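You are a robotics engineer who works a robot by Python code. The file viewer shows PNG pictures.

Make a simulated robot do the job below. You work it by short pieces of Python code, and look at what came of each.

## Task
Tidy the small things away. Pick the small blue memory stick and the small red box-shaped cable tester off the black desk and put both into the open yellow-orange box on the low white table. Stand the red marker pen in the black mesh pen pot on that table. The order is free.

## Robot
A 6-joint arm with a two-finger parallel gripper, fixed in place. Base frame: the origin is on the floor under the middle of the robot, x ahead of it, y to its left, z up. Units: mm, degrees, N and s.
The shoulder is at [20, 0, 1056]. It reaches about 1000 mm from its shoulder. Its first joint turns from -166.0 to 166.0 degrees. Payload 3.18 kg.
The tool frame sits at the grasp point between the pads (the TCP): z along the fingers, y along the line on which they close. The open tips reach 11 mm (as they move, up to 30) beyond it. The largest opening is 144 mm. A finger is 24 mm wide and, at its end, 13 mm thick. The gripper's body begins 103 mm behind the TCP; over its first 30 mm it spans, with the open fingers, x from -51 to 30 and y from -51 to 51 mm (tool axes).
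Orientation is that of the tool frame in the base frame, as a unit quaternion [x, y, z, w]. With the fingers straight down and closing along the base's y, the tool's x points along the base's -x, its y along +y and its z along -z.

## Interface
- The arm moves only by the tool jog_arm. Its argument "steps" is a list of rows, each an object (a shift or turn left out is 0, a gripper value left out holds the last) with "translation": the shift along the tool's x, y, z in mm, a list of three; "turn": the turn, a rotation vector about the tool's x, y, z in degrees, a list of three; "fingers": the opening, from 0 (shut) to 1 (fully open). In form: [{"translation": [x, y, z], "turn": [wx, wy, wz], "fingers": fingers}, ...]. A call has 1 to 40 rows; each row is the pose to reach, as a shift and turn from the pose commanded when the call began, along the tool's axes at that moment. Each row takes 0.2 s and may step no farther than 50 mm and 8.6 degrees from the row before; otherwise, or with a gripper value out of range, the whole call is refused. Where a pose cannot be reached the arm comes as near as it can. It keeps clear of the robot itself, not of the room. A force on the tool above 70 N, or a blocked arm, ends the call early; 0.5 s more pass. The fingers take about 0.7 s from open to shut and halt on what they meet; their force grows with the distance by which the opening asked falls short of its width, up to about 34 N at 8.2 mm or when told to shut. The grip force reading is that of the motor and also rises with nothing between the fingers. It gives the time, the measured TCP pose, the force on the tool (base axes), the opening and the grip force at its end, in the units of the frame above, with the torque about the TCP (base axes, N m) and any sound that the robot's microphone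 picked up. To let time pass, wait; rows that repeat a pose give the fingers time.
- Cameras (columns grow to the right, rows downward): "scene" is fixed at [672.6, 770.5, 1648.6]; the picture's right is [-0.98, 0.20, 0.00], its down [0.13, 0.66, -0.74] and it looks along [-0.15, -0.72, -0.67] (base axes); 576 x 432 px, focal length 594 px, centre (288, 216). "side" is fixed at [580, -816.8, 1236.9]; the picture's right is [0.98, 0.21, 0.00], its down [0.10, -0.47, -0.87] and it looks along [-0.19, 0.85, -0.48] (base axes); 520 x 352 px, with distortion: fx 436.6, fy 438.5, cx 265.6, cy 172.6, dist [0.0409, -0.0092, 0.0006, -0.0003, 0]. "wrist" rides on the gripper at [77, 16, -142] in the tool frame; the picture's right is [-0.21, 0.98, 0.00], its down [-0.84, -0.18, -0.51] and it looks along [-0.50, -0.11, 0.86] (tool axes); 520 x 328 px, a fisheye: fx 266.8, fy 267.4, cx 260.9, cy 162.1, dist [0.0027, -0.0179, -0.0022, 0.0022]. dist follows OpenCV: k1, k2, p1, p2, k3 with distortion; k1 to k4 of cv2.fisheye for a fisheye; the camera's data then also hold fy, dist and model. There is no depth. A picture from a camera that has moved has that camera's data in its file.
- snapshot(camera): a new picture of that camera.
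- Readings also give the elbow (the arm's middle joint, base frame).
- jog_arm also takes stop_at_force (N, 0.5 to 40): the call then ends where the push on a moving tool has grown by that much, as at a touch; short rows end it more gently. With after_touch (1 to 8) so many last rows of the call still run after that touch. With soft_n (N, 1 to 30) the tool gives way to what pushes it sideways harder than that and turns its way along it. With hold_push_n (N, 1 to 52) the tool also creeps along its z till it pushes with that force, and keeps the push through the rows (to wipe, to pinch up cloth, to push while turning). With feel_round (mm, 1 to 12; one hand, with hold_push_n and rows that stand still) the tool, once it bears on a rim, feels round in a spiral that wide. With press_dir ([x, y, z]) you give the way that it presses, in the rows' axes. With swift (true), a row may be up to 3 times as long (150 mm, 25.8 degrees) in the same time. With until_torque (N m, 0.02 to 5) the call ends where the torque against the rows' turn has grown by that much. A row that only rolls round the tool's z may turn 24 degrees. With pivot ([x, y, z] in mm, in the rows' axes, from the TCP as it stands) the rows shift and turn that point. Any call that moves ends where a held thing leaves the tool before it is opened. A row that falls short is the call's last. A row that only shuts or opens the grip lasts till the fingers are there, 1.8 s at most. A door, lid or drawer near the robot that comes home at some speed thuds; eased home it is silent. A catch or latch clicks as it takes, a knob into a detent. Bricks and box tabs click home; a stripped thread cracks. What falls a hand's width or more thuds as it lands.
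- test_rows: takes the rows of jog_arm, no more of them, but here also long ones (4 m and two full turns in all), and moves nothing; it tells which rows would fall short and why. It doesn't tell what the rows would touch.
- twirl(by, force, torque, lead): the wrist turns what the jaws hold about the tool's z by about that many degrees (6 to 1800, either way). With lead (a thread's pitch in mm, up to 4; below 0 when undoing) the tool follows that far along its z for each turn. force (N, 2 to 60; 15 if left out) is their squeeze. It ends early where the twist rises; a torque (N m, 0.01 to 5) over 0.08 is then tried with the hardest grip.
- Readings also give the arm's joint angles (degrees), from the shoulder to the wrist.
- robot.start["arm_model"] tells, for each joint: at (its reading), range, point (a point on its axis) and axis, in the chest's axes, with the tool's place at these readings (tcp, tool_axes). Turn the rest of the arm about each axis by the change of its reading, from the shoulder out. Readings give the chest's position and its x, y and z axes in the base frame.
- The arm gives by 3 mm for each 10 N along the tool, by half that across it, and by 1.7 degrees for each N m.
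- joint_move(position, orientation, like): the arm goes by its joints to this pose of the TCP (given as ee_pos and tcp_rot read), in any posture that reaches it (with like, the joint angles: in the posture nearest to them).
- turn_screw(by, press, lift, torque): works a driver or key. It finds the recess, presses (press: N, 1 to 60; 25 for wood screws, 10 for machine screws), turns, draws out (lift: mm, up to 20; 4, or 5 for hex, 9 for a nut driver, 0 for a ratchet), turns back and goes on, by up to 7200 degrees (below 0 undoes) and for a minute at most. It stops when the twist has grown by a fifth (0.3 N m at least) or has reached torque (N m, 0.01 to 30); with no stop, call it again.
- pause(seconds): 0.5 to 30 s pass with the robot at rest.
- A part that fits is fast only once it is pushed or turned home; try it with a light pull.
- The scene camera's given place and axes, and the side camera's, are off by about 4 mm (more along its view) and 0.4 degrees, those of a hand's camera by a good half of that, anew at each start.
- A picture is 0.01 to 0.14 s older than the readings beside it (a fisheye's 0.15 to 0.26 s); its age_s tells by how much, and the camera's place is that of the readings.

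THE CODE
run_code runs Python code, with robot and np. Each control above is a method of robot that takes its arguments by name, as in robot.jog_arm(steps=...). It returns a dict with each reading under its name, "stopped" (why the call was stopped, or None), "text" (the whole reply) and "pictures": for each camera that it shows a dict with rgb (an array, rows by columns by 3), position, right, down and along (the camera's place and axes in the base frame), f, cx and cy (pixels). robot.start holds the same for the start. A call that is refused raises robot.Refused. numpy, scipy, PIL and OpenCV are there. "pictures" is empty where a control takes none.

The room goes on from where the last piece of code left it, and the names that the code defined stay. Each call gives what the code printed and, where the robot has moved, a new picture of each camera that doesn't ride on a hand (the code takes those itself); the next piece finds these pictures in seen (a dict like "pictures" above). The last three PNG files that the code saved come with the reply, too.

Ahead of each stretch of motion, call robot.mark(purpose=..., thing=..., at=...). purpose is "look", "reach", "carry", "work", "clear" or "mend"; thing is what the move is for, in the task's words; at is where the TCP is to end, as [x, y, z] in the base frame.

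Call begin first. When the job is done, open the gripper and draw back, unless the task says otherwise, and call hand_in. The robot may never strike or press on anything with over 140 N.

Request:
begin()

```text
The code runs in /workdir/runs/start0.
time_s: 0.0
ee_pos: [321.3, 160.0, 1006.7]
tcp_rot: [0.0, 1.0, 0.0, -0.001]
contact_force: [0.1, -0.1, 0.4]
ft_torque: [0.01, -0.01, -0.01]
finger_gap: 143.6
finger_force: 0.0
joint angles: [-28.0, 2.0, 0.0, 125.9, 0.0, 52.1, 27.9]
elbow: [67.1, 26.8, 1446.9]
chest position: [-1.0, 0.3, 1057.0]
chest axes: [[1.0, 0.0002, 0.0], [-0.0002, 1.0, 0.0], [0.0, 0.0, 1.0]]
at 0 s; pictures: scene, side
```

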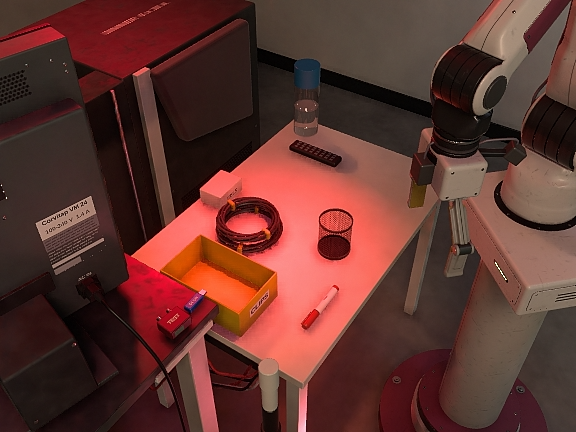

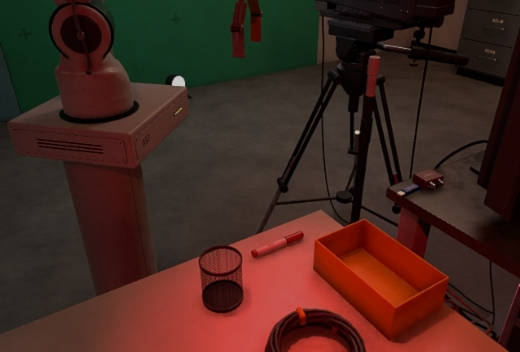

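```python
import cv2, json
from PIL import Image
st=robot.start
print({k:v for k,v in st.items() if k not in('pictures',)})
for k,p in st['pictures'].items():
    print(k,{a:b for a,b in p.items() if a!='rgb'})
def up(img,name,box=None,s=3,gamma=1.0):
    if box is not None:
        x0,y0,x1,y1=box; img=img[y0:y1,x0:x1]
    im=cv2.resize(img,None,fx=s,fy=s,interpolation=cv2.INTER_CUBIC)
    if gamma!=1.0: im=(255*(im/255.)**gamma).astype(np.uint8)
    Image.fromarray(im).save(name)
S0=st['pictures']['scene'];D0=st['pictures']['side']
r=robot.snapshot(camera='wrist');W0=r['pictures']['wrist']
print({a:b for a,b in W0.items() if a!='rgb'})
up(S0['rgb'],'a.png',s=2.5,gamma=.7);up(D0['rgb'],'b.png',s=2.5,gamma=.7);up(W0['rgb'],'c.png',s=2.5,gamma=.7)
```

```text
{'stopped': None, 'text': 'time_s: 0.0\nee_pos: [321.3, 160.0, 1006.7]\ntcp_rot: [0.0, 1.0, 0.0, -0.001]\ncontact_force: [0.1, -0.1, 0.4]\nft_torque: [0.01, -0.01, -0.01]\nfinger_gap: 143.6\nfinger_force: 0.0\njoint angles: [-28.0, 2.0, 0.0, 125.9, 0.0, 52.1, 27.9]\nelbow: [67.1, 26.8, 1446.9]\nchest position: [-1.0, 0.3, 1057.0]\nchest axes: [[1.0, 0.0002, 0.0], [-0.0002, 1.0, 0.0], [0.0, 0.0, 1.0]]', 'time_s': 0.0, 'ee_pos': [321.3, 160.0, 1006.7], 'tcp_rot': [0.0, 1.0, 0.0, -0.001], 'contact_force': [0.1, -0.1, 0.4], 'ft_torque': [0.01, -0.01, -0.01], 'finger_gap': 143.6, 'finger_force': 0.0, 'joint angles': [-28.0, 2.0, 0.0, 125.9, 0.0, 52.1, 27.9], 'elbow': [67.1, 26.8, 1446.9], 'chest position': [-1.0, 0.3, 1057.0], 'chest axes': [[1.0, 0.0002, 0.0], [-0.0002, 1.0, 0.0], [0.0, 0.0, 1.0]], 'arm_model': {'at': [-27.96, 1.98, 0.0, 125.9, -0.01, 52.11, 27.93], 'range': [[-164.0, 164.0], [-84.0, 118.0], [0.0, 0.0], [2.0, 147.0], [-164.0, 164.0], [-115.0, 55.0], [-172.0, 172.0]], 'point': [[20.0, 0.0, -168.4], [20.0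, 0.0, 0.0], [23.6, 1.9, 118.0], [65.8, 24.3, 391.9], [161.6, 75.2, 356.0], [321.2, 159.8, 215.5], [321.2, 159.8, 145.5]], 'axis': [[0.0, 0.0, -1.0], [-0.4688, 0.8833, 0.0], [0.0, 0.0, 0.0], [-0.4688, 0.8833, 0.0], [0.6972, 0.37, -0.614], [-0.4689, 0.8833, -0.0001], [0.0002, 0.0, -1.0]], 'slides': [False, False, False, False, False, False, False], 'tcp': [321.2, 159.9, -50.5], 'tool_axes': [[-1.0, -0.0006, -0.0002], [-0.0006, 1.0, 0.0], [0.0002, 0.0, -1.0]]}}
scene {'position': array([ 672.6,  770.5, 1648.6]), 'right': array([-0.9798,  0.2001,  0.    ]), 'down': array([ 0.1347,  0.6594, -0.7396]), 'along': array([-0.148 , -0.7247, -0.673 ]), 'f': 593.5, 'cx': 288.0, 'cy': 216.0, 'age_s': 0.074}
wrist {'position': array([ 244.3,  176. , 1148.1]), 'right': array([2.074e-01, 9.782e-01, 1.000e-04]), 'down': array([ 0.8425, -0.1787,  0.5081]), 'along': array([ 0.4971, -0.1053, -0.8614]), 'f': 266.8, 'cx': 260.9, 'cy': 162.1, 'fy': 267.4, 'dist': array([ 0.0027, -0.0179, -0.0022,  0.0022]), 'model': 'fisheye', 'age_s': 0.237}
side {'position': array([ 580. , -816.8, 1236.9]), 'right': array([0.9771, 0.2128, 0.    ]), 'down': array([ 0.1032, -0.4739, -0.8745]), 'along': array([-0.1861,  0.8545, -0.485 ]), 'f': 436.6, 'cx': 265.6, 'cy': 172.6, 'fy': 438.5, 'dist': array([ 0.0409, -0.0092,  0.0006, -0.0003,  0.    ]), 'model': 'radial', 'age_s': 0.058}
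{'position': array([ 244.3,  176. , 1148.1]), 'right': array([2.074e-01, 9.782e-01, 1.000e-04]), 'down': array([ 0.8425, -0.1787,  0.5081]), 'along': array([ 0.4971, -0.1053, -0.8614]), 'f': 266.8, 'cx': 260.9, 'cy': 162.1, 'fy': 267.4, 'dist': array([ 0.0027, -0.0179, -0.0022,  0.0022]), 'model': 'fisheye', 'age_s': 0.237}
at 0 s; pictures: a.png, b.png, c.png
```

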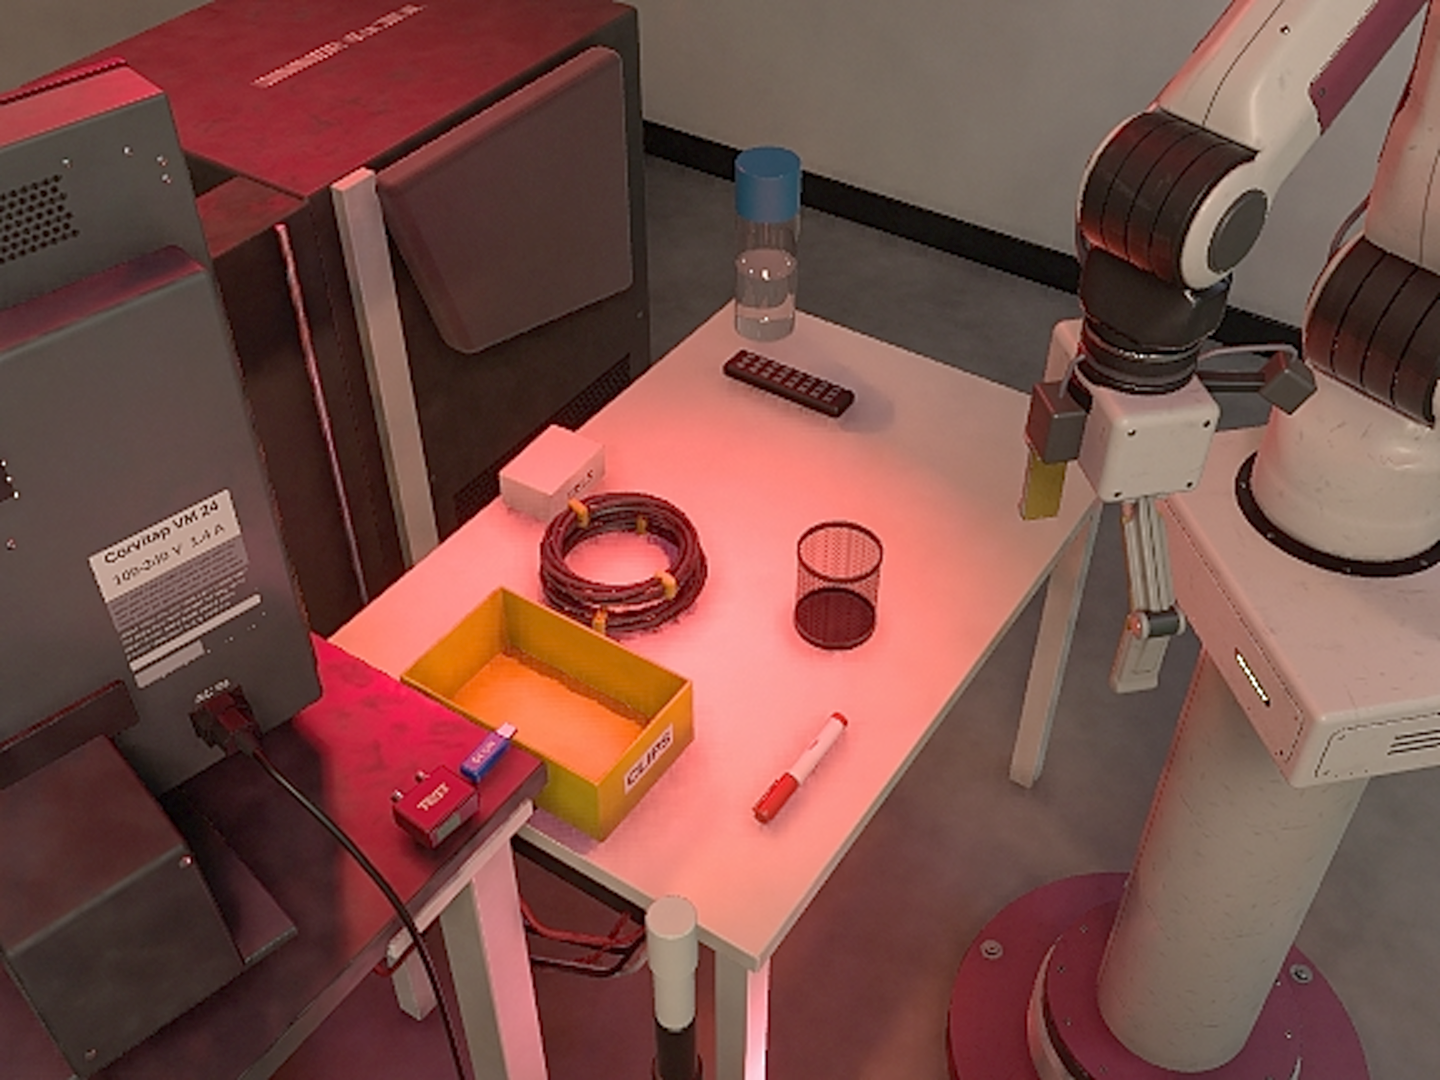

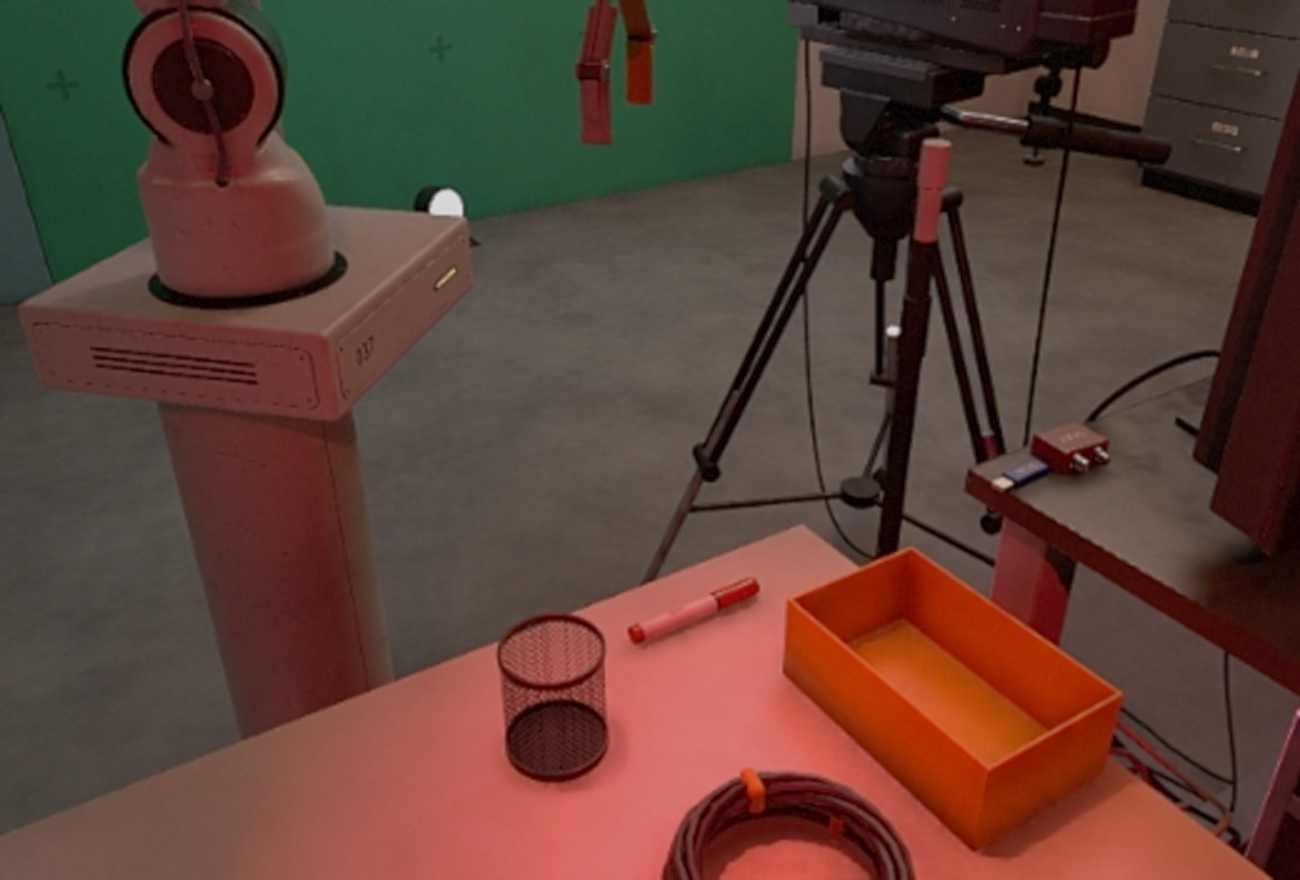

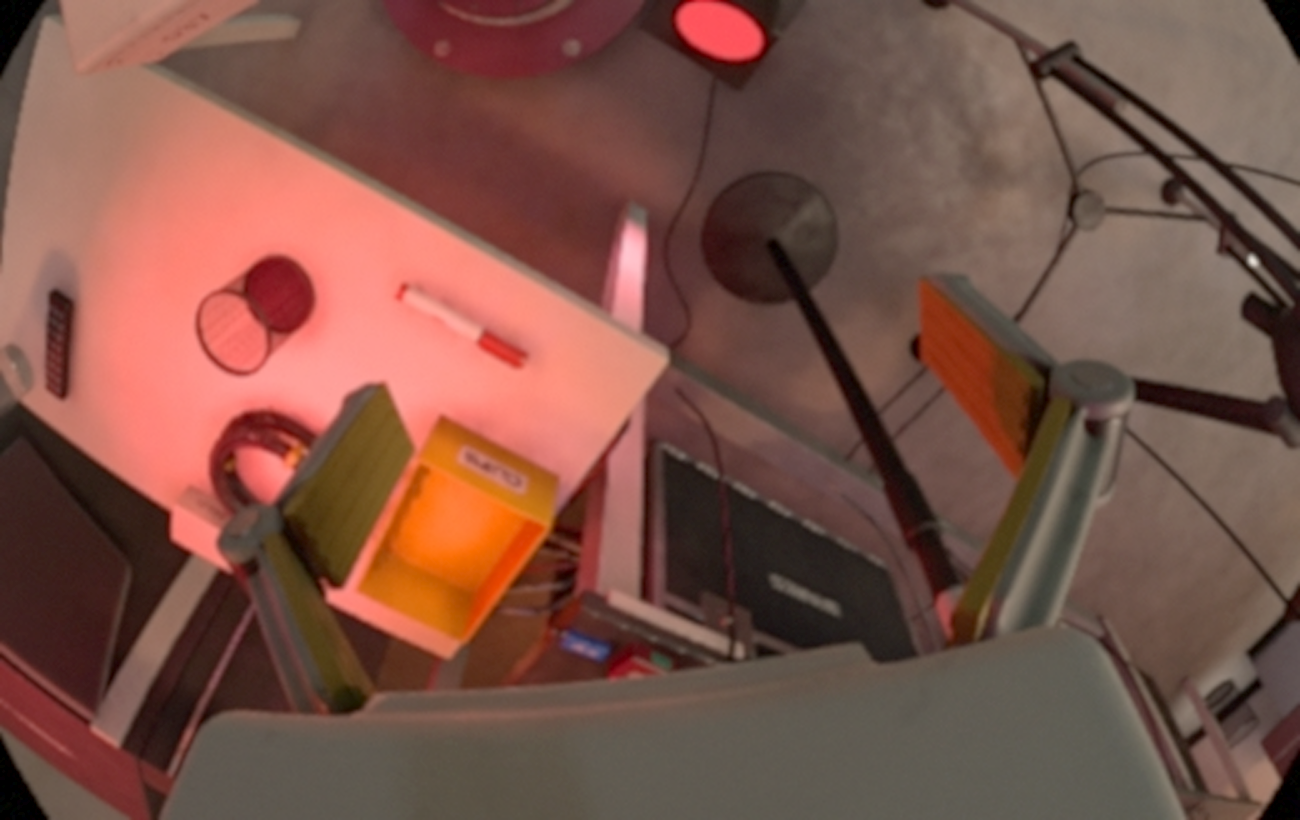

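```python
from scipy.spatial.transform import Rotation as Ro
from scipy.optimize import least_squares
def KD(c):
    return np.array([[c['f'],0,c['cx']],[0,c.get('fy',c['f']),c['cy']],[0,0,1.]])
def Rc(c): return np.array([c['right'],c['down'],c['along']],float)
def ray(c,uv):
    p=np.array(uv,float).reshape(1,1,2);m=c.get('model')
    if m=='fisheye': n=cv2.fisheye.undistortPoints(p,KD(c),np.array(c['dist'],float))[0,0]
    elif m=='radial': n=cv2.undistortPoints(p,KD(c),np.array(c['dist'],float))[0,0]
    else: n=np.array([(uv[0]-c['cx'])/c['f'],(uv[1]-c['cy'])/c['f']])
    d=Rc(c).T@np.array([n[0],n[1],1.]);return np.array(c['position'],float),d/np.linalg.norm(d)
def proj(c,P):
    P=np.atleast_2d(np.array(P,float));q=(P-c['position'])@Rc(c).T;m=c.get('model')
    if m=='fisheye':
        r=np.hypot(q[:,0],q[:,1]);th=np.arctan2(r,q[:,2]);k=c['dist'];td=th*(1+k[0]*th**2+k[1]*th**4+k[2]*th**6+k[3]*th**8)
        return np.c_[c['f']*td*q[:,0]/r+c['cx'],c['fy']*td*q[:,1]/r+c['cy']]
    d=np.array(c['dist'],float) if m=='radial' else np.zeros(5)
    return cv2.projectPoints(q.reshape(-1,1,3),np.zeros(3),np.zeros(3),KD(c),d)[0].reshape(-1,2)
def tri(*obs):
    A=np.zeros((3,3));b=np.zeros(3)
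    for c,uv in obs:
        o,d=ray(c,uv);M=np.eye(3)-np.outer(d,d);A+=M;b+=M@o
    P=np.linalg.solve(A,b)
    return P.round(1),[ (proj(c,P)[0]-uv).round(1).tolist() for c,uv in obs]
def onz(c,uv,z):
    o,d=ray(c,uv);return (o+d*(z-o[2])/d[2]).round(1)
def zoom(c,name,box,s=8,gamma=.7,pts=None,step=10,lines=None):
    x0,y0,x1,y1=box
    im=cv2.resize(c['rgb'][y0:y1,x0:x1],None,fx=s,fy=s,interpolation=cv2.INTER_CUBIC)
    im=(255*(im/255.)**gamma).astype(np.uint8).copy()
    T=lambda u,v:(int(round((u-x0+.5)*s-.5)),int(round((v-y0+.5)*s-.5)))
    for x in range((x0//step+1)*step,x1,step):
        X=T(x,0)[0];cv2.line(im,(X,0),(X,8),(0,255,255),1);cv2.putText(im,str(x),(X-12,20),0,.4,(0,255,255),1)
        for y in range((y0//step+1)*step,y1,step): cv2.circle(im,T(x,y),1,(0,255,255),-1)
    for y in range((y0//step+1)*step,y1,step):
        Y=T(0,y)[1];cv2.line(im,(0,Y),(8,Y),(0,255,255),1);cv2.putText(im,str(y),(10,Y+4),0,.4,(0,255,255),1)
    if pts is not None:
        for u,v in proj(c,pts): cv2.circle(im,T(u,v),3,(0,255,0),1)
    if lines is not None:
        for L in lines:
            q=proj(c,L)
            for a,b in zip(q[:-1],q[1:]): cv2.line(im,T(*a),T(*b),(0,255,0),1,cv2.LINE_AA)
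    Image.fromarray(im).save(name)
def avg(cam,n=6):
    ps=[robot.snapshot(camera=cam)['pictures'][cam] for _ in range(n)]
    c=dict(ps[-1]);c['rgb']=np.mean([p['rgb'].astype(float) for p in ps],0).round().astype(np.uint8);return c
S0=avg('scene');D0=avg('side');W0=avg('wrist')
zoom(S0,'a.png',(140,270,240,360),12);zoom(D0,'b.png',(375,155,465,220),13);zoom(W0,'c.png',(205,220,305,290),12)
```

```text
at 0 s; pictures: a.png, b.png, c.png
```

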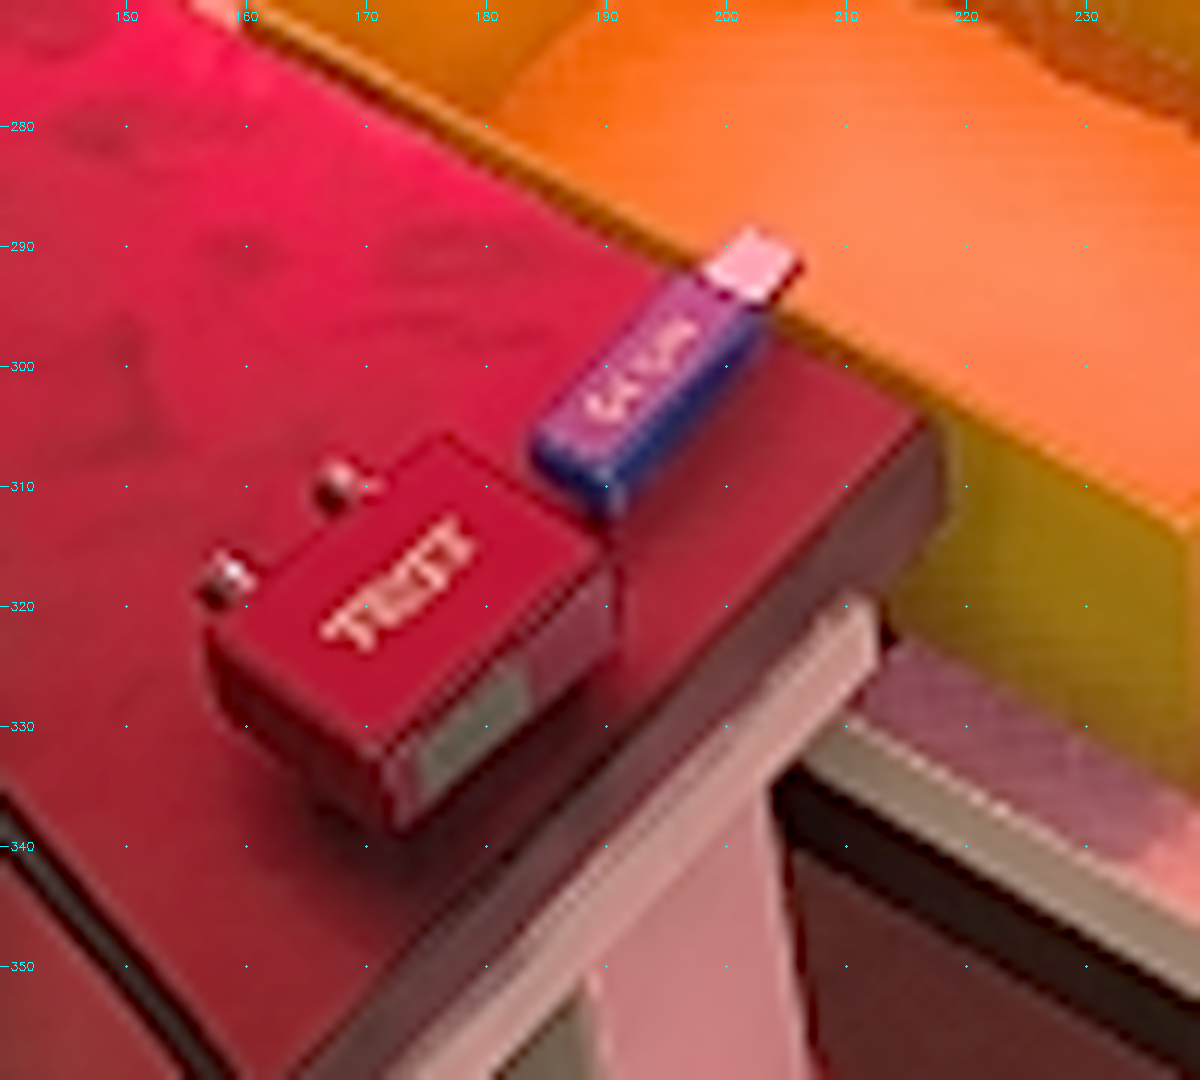

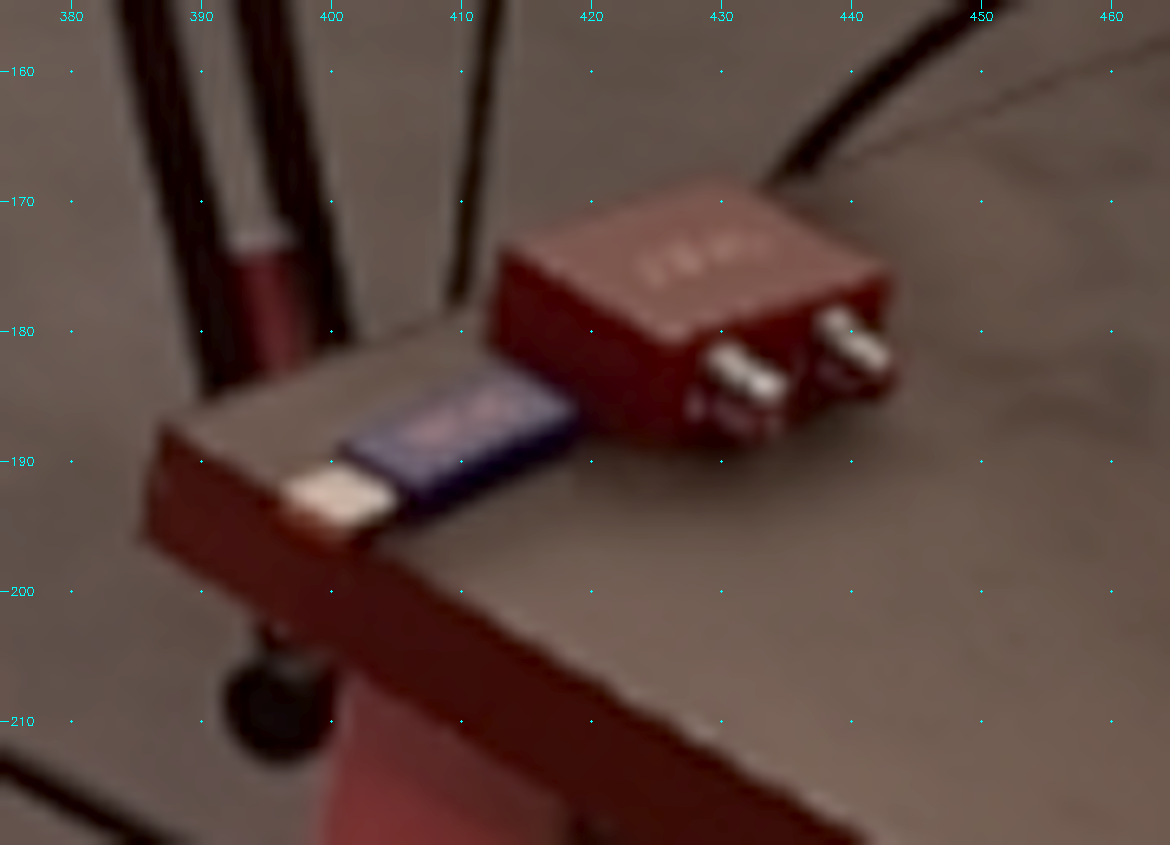

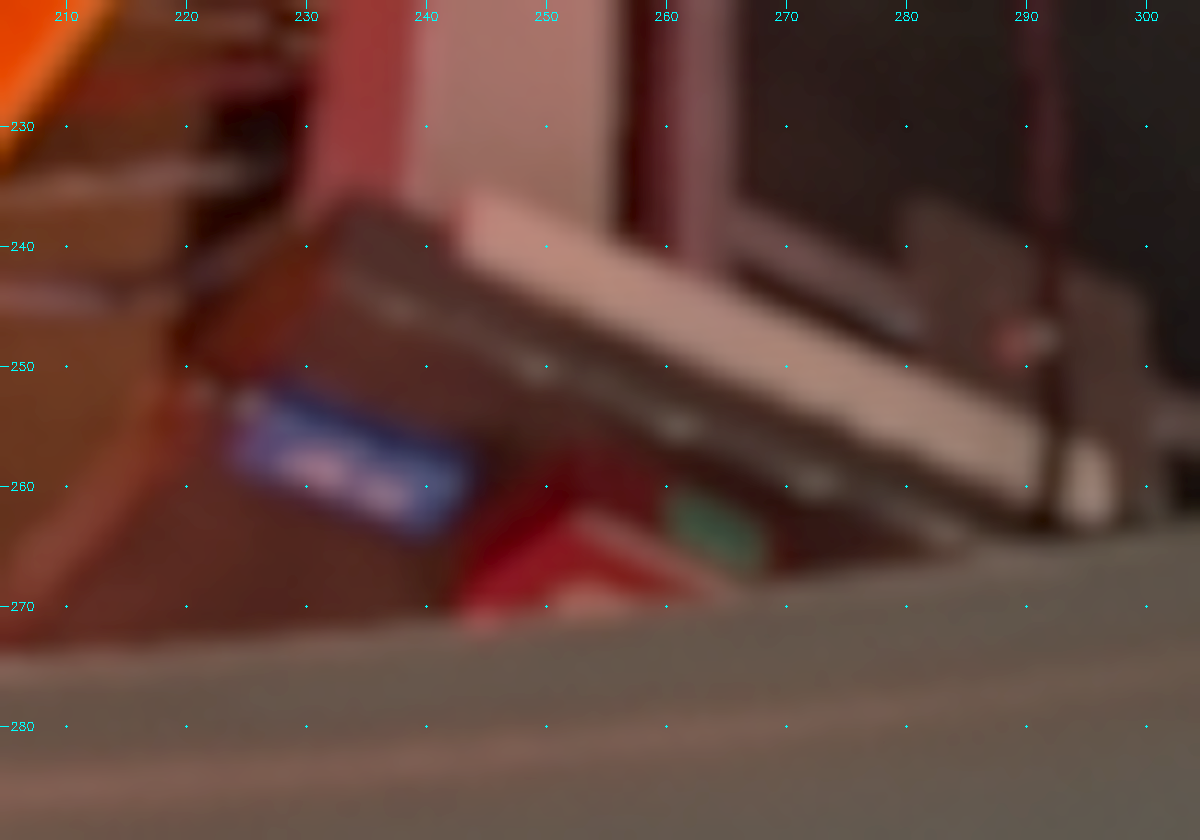

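```python
zoom(S0,'a.png',(150,195,370,395),6);zoom(D0,'b.png',(190,200,460,350),5);zoom(W0,'c.png',(70,90,280,275),6)
```

```text
at 0 s; pictures: a.png, b.png, c.png
```

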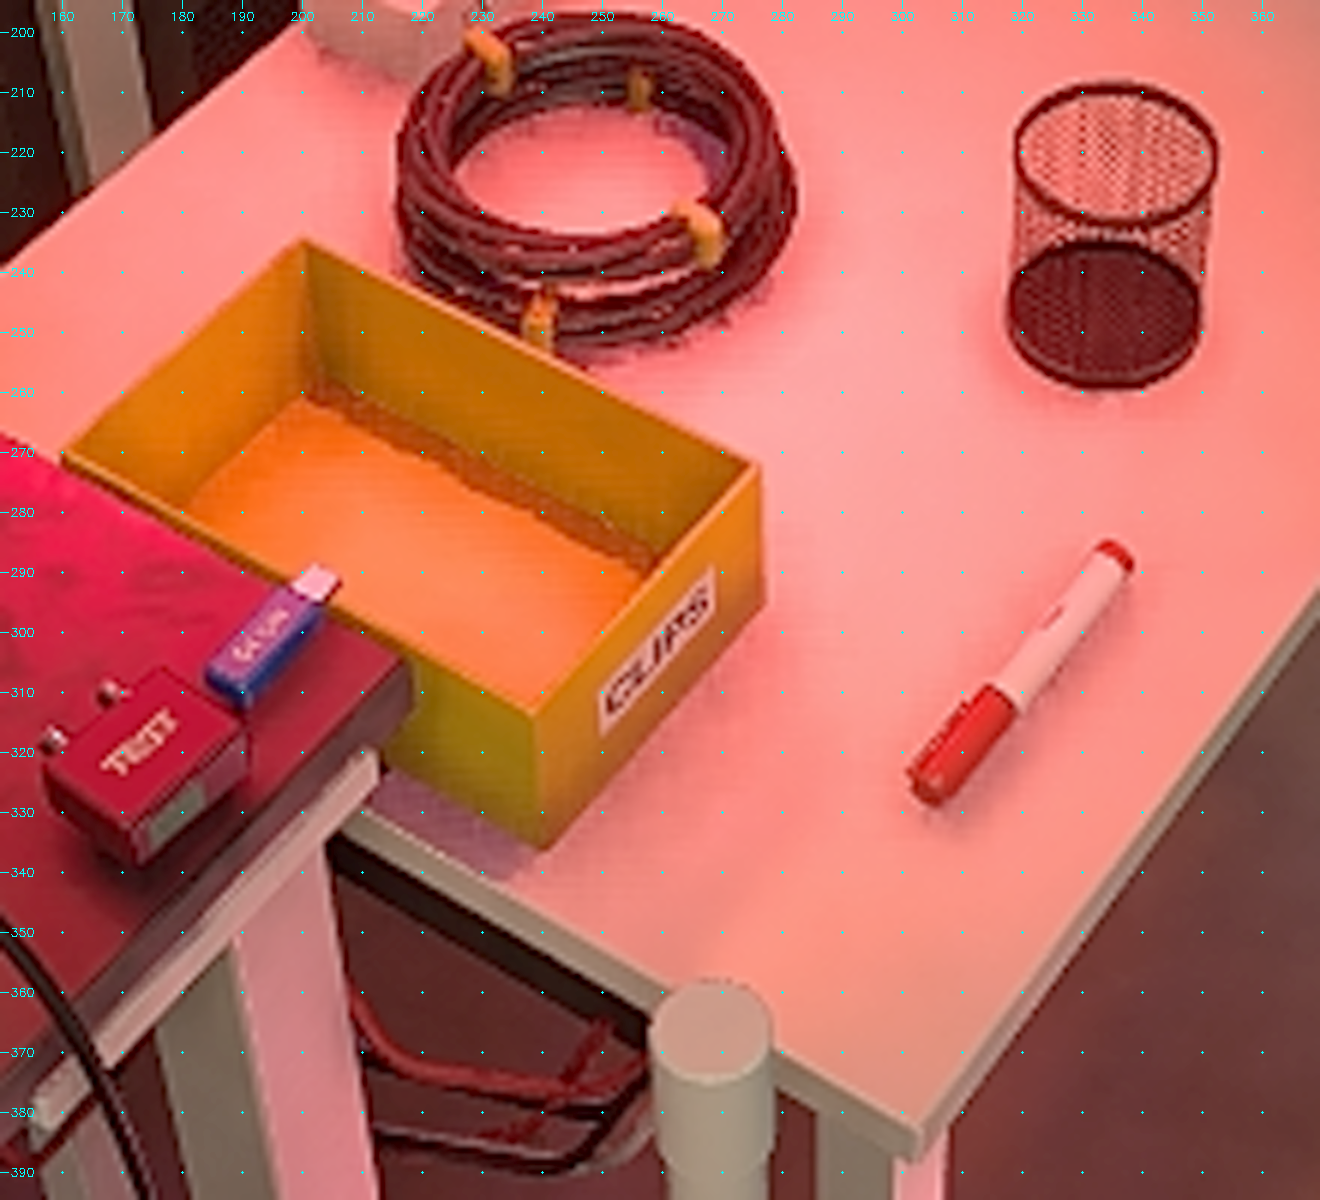

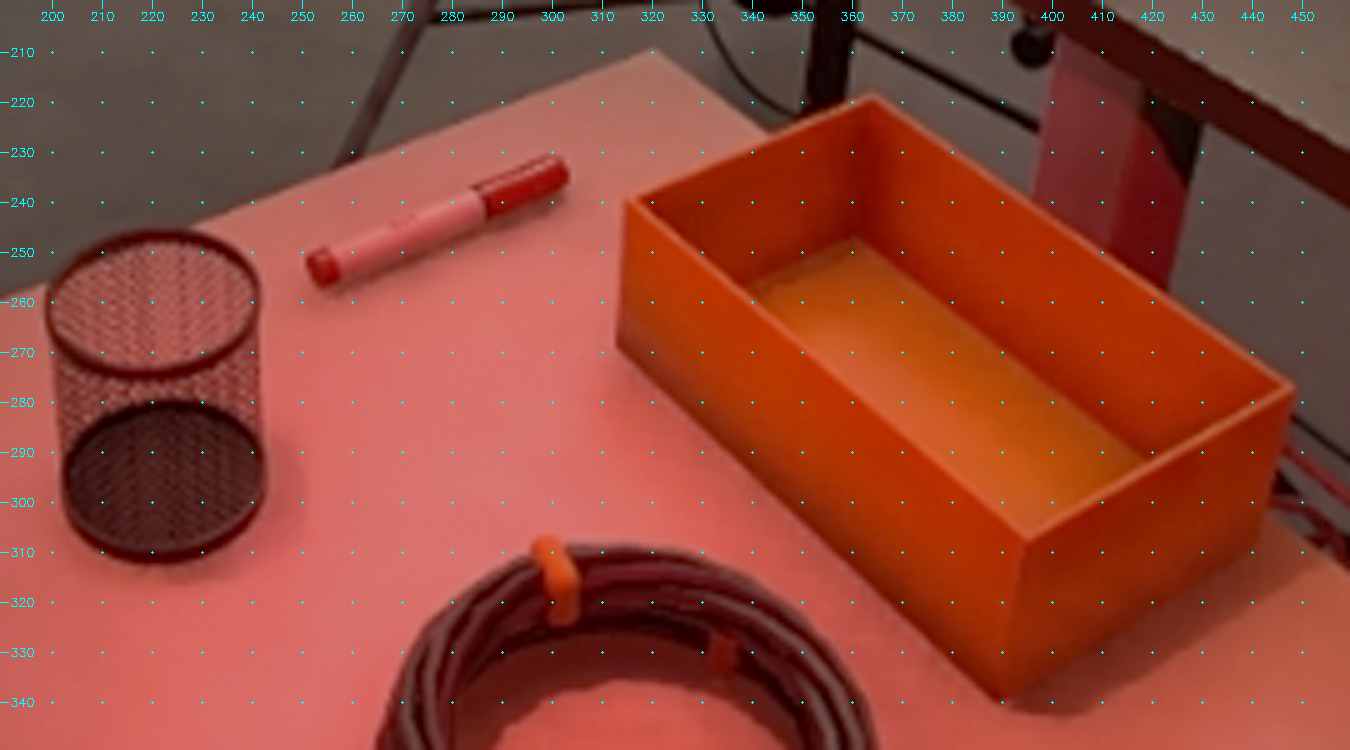

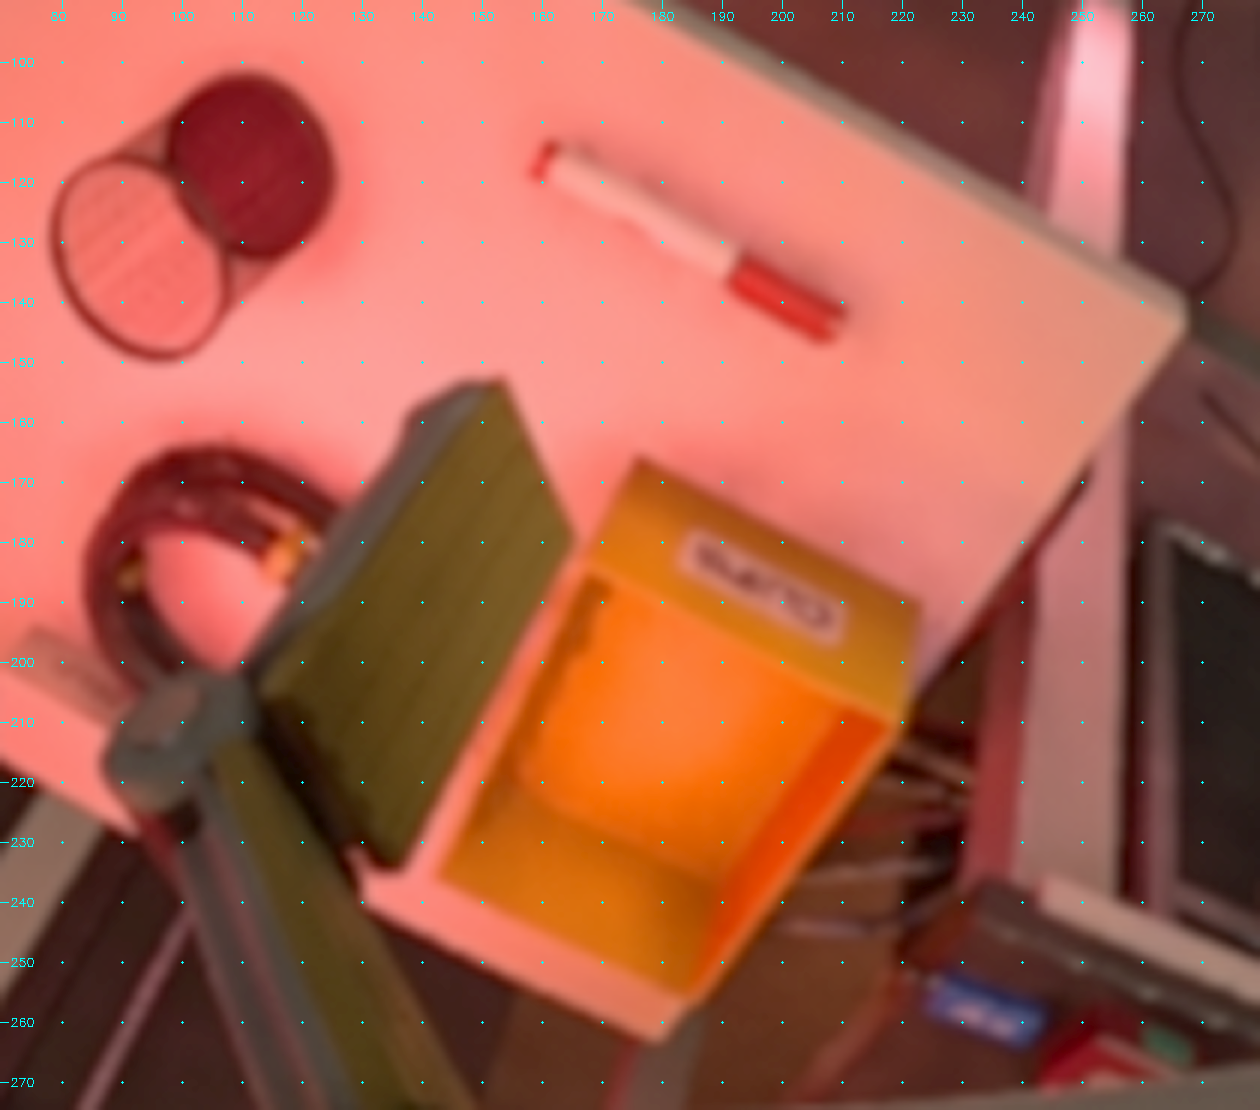

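```python
cams={'S':S0,'D':D0,'W0':W0}
obs={
'boxA':{'S':(276.5,272),'D':(314.7,239.3),'W0':(166.3,183.5)},
'boxB':{'S':(238.5,314.3),'D':(363.7,218.2),'W0':(219.7,209.5)},
'boxC':{'S':(159.7,271),'D':(448.8,276.8),'W0':(185.3,256.5)},
'boxD':{'S':(200.2,234.2),'D':(395.2,307.8),'W0':(142,236)},
'boxA0':{'S':(277.3,295),'D':(312.7,268.5),'W0':(176,165.5)},
'boxB0':{'S':(240.2,336.5),'W0':(223.3,190.5)},
'tabcorner':{'S':(302.3,383),'D':(320.5,209.2),'W0':(267.3,143)},
'pot0':{'S':(333.7,247),'D':(222.3,295.8),'W0':(111.5,117.3)},
'pot1':{'S':(335.7,220.3),'D':(220.3,260.2),'W0':(93,132.5)},
'penjoint':{'S':(316.3,311.3),'D':(285.3,240.3),'W0':(192.2,135.2)},
'pencap':{'S':(303.7,326.3),'D':(301.8,233.7),'W0':(209.3,144.2)},
'pentail':{'S':(335.5,287),'D':(253,253.3),'W0':(159.8,116.3)},
'deskcorner':{'S':(216.7,303.8),'D':(387,187.3),'W0':(232.5,242.3)},
'T1':{'S':(190,315.5),'D':(413,173.5),'W0':(252.3,262.3)},
'T2':{'S':(176.5,305.5),'D':(426.3,181)},
'T3':{'S':(156.7,321.7),'D':(443.3,175)},
'T4':{'S':(170.7,332.3),'D':(429.7,168)},
'stickmid':{'S':(193,300.3),'D':(410,187.2),'W0':(233,259.3)},
'plug':{'S':(202.2,291.6),'D':(400.7,192.8)},
'pole':{'S':(268.5,366),'D':(374.5,57)},
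}
for k,o in obs.items(): print(k,*tri(*[(cams[c],uv) for c,uv in o.items()]))
def adj(c,x):
    c=dict(c);R=Rc(c);dR=Ro.from_rotvec(np.radians(x[3:])).as_matrix()
    c['position']=np.array(c['position'])+R.T@x[:3]
    R2=dR@R;c['right'],c['down'],c['along']=R2;return c
def BA(cams,obs,sig=0.5):
    names=list(obs);P0=np.array([tri(*[(cams[c],uv) for c,uv in obs[k].items()])[0] for k in names])
    idx=lambda n:{'S':0,'D':1}.get(n,2)
    def f(x):
        cs={n:adj(c,x[6*idx(n):6*idx(n)+6]) for n,c in cams.items()};P=x[18:].reshape(-1,3);r=[]
        for k,p in zip(names,P):
            for c,uv in obs[k].items(): r+=list((proj(cs[c],p)[0]-uv)/sig)
        pr=np.array([3,3,5,.3,.3,.3]);r+=list(x[:18]/np.r_[pr,pr,pr*.55]);return np.array(r)
    s=least_squares(f,np.r_[np.zeros(18),P0.ravel()],loss='soft_l1')
    return s.x[:18].reshape(3,6),dict(zip(names,s.x[18:].reshape(-1,3).round(1))),s
X,P,s=BA(cams,obs)
print(X.round(2),np.abs(s.fun).max())
for k in P:print(k,P[k])
```

```text
boxA [523.1 -96.2 684.2] [[-0.8, -0.4], [-1.3, 0.1], [0.8, 0.2]]
boxB [619.6   1.3 682.7] [[-0.3, -0.6], [-1.1, 0.7], [1.0, 0.7]]
boxC [ 773. -152.  682.] [[-0.5, -0.3], [-1.8, 0.8], [0.6, 0.7]]
boxD [ 675.9 -248.1  682.2] [[-0.7, 0.4], [-1.5, -0.0], [-0.1, 0.4]]
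boxA0 [523.  -95.3 606.9] [[-1.0, -0.2], [-1.2, -0.1], [0.4, -0.0]]
boxB0 [620.   -1.1 603.7] [[-0.3, -0.4], [0.3, -0.3]]
tabcorner [514.9 135.8 603.6] [[-0.5, -0.4], [-1.3, 0.5], [0.9, 0.9]]
pot0 [ 359.5 -213.5  609.7] [[-1.0, 0.5], [-1.1, -0.5], [-0.1, -0.1]]
pot1 [ 359.2 -213.1  698.5] [[-0.9, 0.8], [-1.4, -0.6], [-0.2, 0.3]]
penjoint [450.5 -24.2 616.5] [[-1.6, 0.1], [-1.3, -0.4], [0.3, -0.3]]
pencap [483.9   8.  614.9] [[-0.7, -0.4], [-1.4, 0.3], [1.0, 0.6]]
pentail [389.7 -83.8 615.7] [[-1.0, 0.1], [-1.0, -0.3], [0.2, -0.0]]
deskcorner [660.9  25.1 752.8] [[-0.1, 0.0], [-1.0, 0.6], [0.4, 1.0]]
T1 [713.   58.8 773.6] [[-0.3, -0.5], [-1.2, 0.9], [0.8, 0.9]]
T2 [737.5  32.3 775.5] [[-1.2, -0.1], [-1.1, -0.0]]
T3 [775.   64.1 776.8] [[-1.1, -0.1], [-1.0, 0.0]]
T4 [751.   92.6 775.9] [[-0.9, -0.1], [-0.8, -0.0]]
stickmid [705.2  15.3 764.1] [[-0.5, -0.5], [-1.3, 0.8], [0.8, 0.7]]
plug [686.8  -3.9 761.7] [[-0.9, -0.0], [-0.9, -0.1]]
pole [609.6 316.1 956.6] [[-2.0, 0.3], [-1.1, -0.1]]
[[-0.35  0.21  4.89  0.08  0.14 -0.1 ]
 [-0.38  0.91 -1.81  0.28  0.08 -0.04]
 [ 0.58  0.12 -1.38 -0.02 -0.04  0.01]] 1.645369806433564
boxA [524.9 -98.9 679.5]
boxB [ 6.217e+02 -5.000e-01  6.781e+02]
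boxC [ 775.5 -153.7  678.3]
boxD [ 678.  -251.1  678.2]
boxA0 [524.7 -98.1 601.4]
boxB0 [623.3  -2.1 600.3]
tabcorner [516.7 134.1 598. ]
pot0 [ 360.5 -217.3  604.2]
pot1 [ 360.3 -216.8  693.5]
penjoint [452.2 -27.  610.6]
pencap [485.6   5.6 609.2]
pentail [390.8 -87.  609.8]
deskcorner [662.9  23.4 749. ]
T1 [715.   57.6 770. ]
T2 [738.7  29.3 770.7]
T3 [776.2  61.1 771.9]
T4 [752.2  89.5 771. ]
stickmid [707.3  13.9 760.4]
plug [688.   -6.9 756.9]
pole [609.2 312.1 950.9]
at 0 s; pictures: none, as the robot has not moved
```

```python
S=adj(S0,X[0]);D=adj(D0,X[1]);W=adj(W0,X[2])
zoom(S,'a.png',(0,10,240,432),3,step=20,gamma=.6);zoom(D,'b.png',(340,0,520,300),4,step=20,gamma=.5);zoom(S,'c.png',(390,20,576,300),4,step=20)
```

```text
at 0 s; pictures: a.png, b.png, c.png
```

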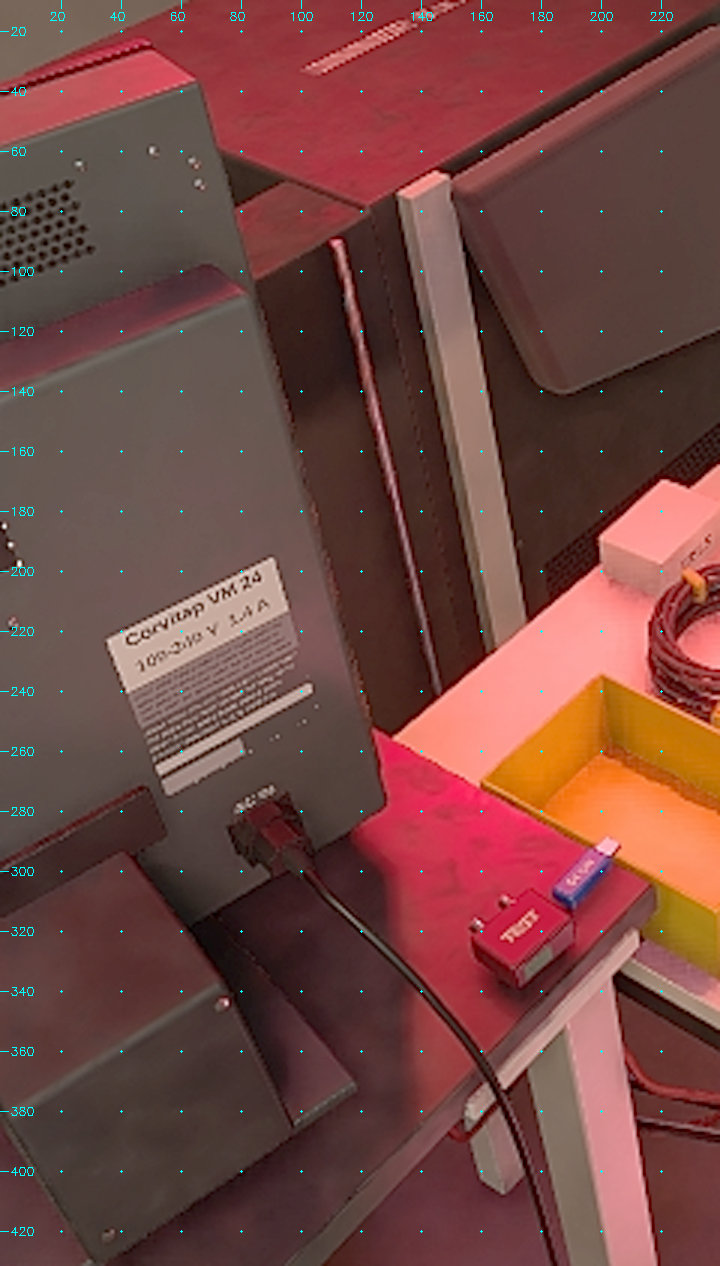

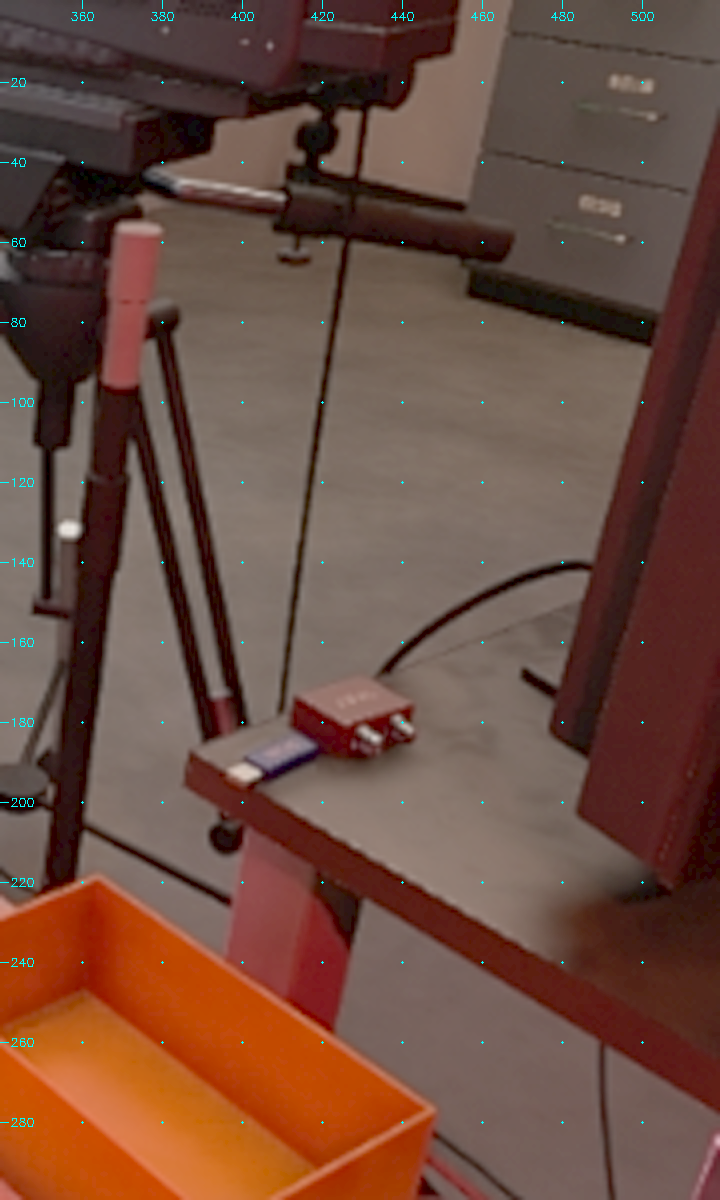

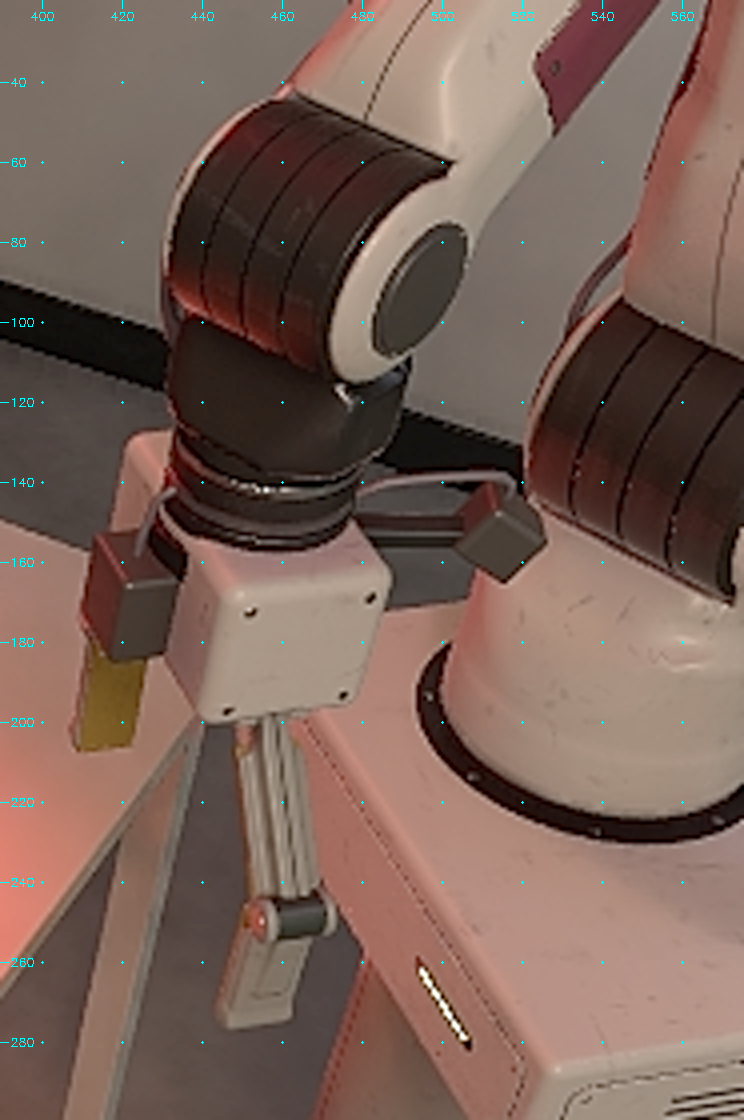

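```python
print('mon back bottom',tri((S,(128,278)),(D,(477,183))))
for z in (780,790,800,810,820): print(z,onz(D,(484,203),z),onz(D,(507,222),z),onz(D,(477,183),z),onz(S,(128,278),z),onz(S,(64,317),z))
for z in (1050,1100,1150,1200):print(z,onz(S,(66,37),z),onz(S,(50,25),z),onz(S,(82,107),z))
print('foot',onz(S,(118,372),756),onz(D,(470,167),756),onz(S,(98,385),756))
print('stick top',[onz(S,p,760) for p in[(183.5,305.5),(190.5,309.3),(203,295.6),(196.5,292)]])
print('stick top',[onz(D,p,760) for p in[(419.5,186),(413.3,182.5),(400.6,189),(406.5,192.3)]])
print('bnc',tri((S,(167,310)),(D,(433.5,184.3))),tri((S,(157.5,318.3)),(D,(442,182))))
print('desk edge',onz(S,(160,356),750),onz(S,(130,254),750))
print(onz(S,(318.5,220.3),694),onz(S,(352.7,220.3),694),onz(D,(198.5,260.2),694),onz(D,(242,260.2),694))
for p in [(216,225),(282,225),(249,197),(249,243)]:print('coil',onz(S,p,630))
print('bottle',onz(S,(306,130),600),'remote',onz(S,(315,153),615), 'table',onz(S,(447,168),600),onz(S,(300,115),600))
print(tri((S,(452.5,275.5)),(D,(255.5,41.5))),tri((S,(415,207)),(D,(238.5,57.5))))
```

```text
mon back bottom (array([820.2, -24.4, 807.3]), [[0.3, 0.0], [0.4, -0.0]])
780 [833.  -49.9 780. ] [ 859.2 -106.1  780. ] [834.7  25.8 780. ] [825.7 -50.4 780. ] [940.6  22.6 780. ]
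790 [827.4 -66.7 790. ] [ 853.1 -121.7  790. ] [829.2   7.3 790. ] [823.9 -41.  790. ] [937.5  31.2 790. ]
800 [821.9 -83.6 800. ] [ 846.9 -137.3  800. ] [823.6 -11.1 800. ] [822.2 -31.5 800. ] [934.4  39.8 800. ]
810 [ 816.4 -100.4  810. ] [ 840.8 -152.9  810. ] [818.  -29.6 810. ] [820.4 -22.1 810. ] [931.3  48.4 810. ]
820 [ 810.8 -117.2  820. ] [ 834.7 -168.5  820. ] [812.4 -48.1 820. ] [818.6 -12.6 820. ] [928.2  57.  820. ]
1050 [ 910.2 -552.3 1050. ] [ 950.7 -623.4 1050. ] [ 860.2 -246.  1050. ]
1100 [ 890.2 -441.4 1100. ] [ 927.4 -506.6 1100. ] [ 844.4 -160.9 1100. ]
1150 [ 870.2 -330.6 1150. ] [ 904.  -389.8 1150. ] [ 828.6  -75.8 1150. ]
1200 [ 850.2 -219.8 1200. ] [ 880.6 -273.  1200. ] [ 812.8    9.3 1200. ]
foot [847.8 143.9 756. ] [846.7 142.8 756. ] [880.9 163.  756. ]
stick top [array([726.2,  23. , 760. ]), array([713.9,  34.8, 760. ]), array([687.5,   6.1, 760. ]), array([699. ,  -5.5, 760. ])]
stick top [array([726.9,  24.1, 760. ]), array([715.3,  36.3, 760. ]), array([687.7,   3.2, 760. ]), array([698.8,  -7.6, 760. ])]
bnc (array([755.9,  31. , 763.8]), [[0.6, -0.0], [0.6, -0.0]]) (array([774.5,  46.4, 762.9]), [[0.5, -0.0], [0.5, -0.0]])
desk edge [776.  121.2 750. ] [ 826.6 -146.1  750. ]
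[ 399.7 -225.6  694. ] [ 320.8 -209.2  694. ] [ 321.1 -225.9  694. ] [ 400.7 -208.8  694. ]
coil [ 636.1 -327.4  630. ]
coil [ 474.7 -294.   630. ]
coil [ 539.  -417.1  630. ]
coil [ 565.  -247.9  630. ]
bottle [ 313.1 -732.7  600. ] remote [ 318.8 -590.6  615. ] table [ -39.5 -463.4  600. ] [ 313.2 -819.5  600. ]
(array([321.6, 241.6, 991.7]), [[-0.6, 0.3], [-0.4, -0.2]]) (array([321.5,  86.9, 992.2]), [[-0.3, 0.2], [-0.2, -0.2]])
at 0 s; pictures: none, as the robot has not moved
```

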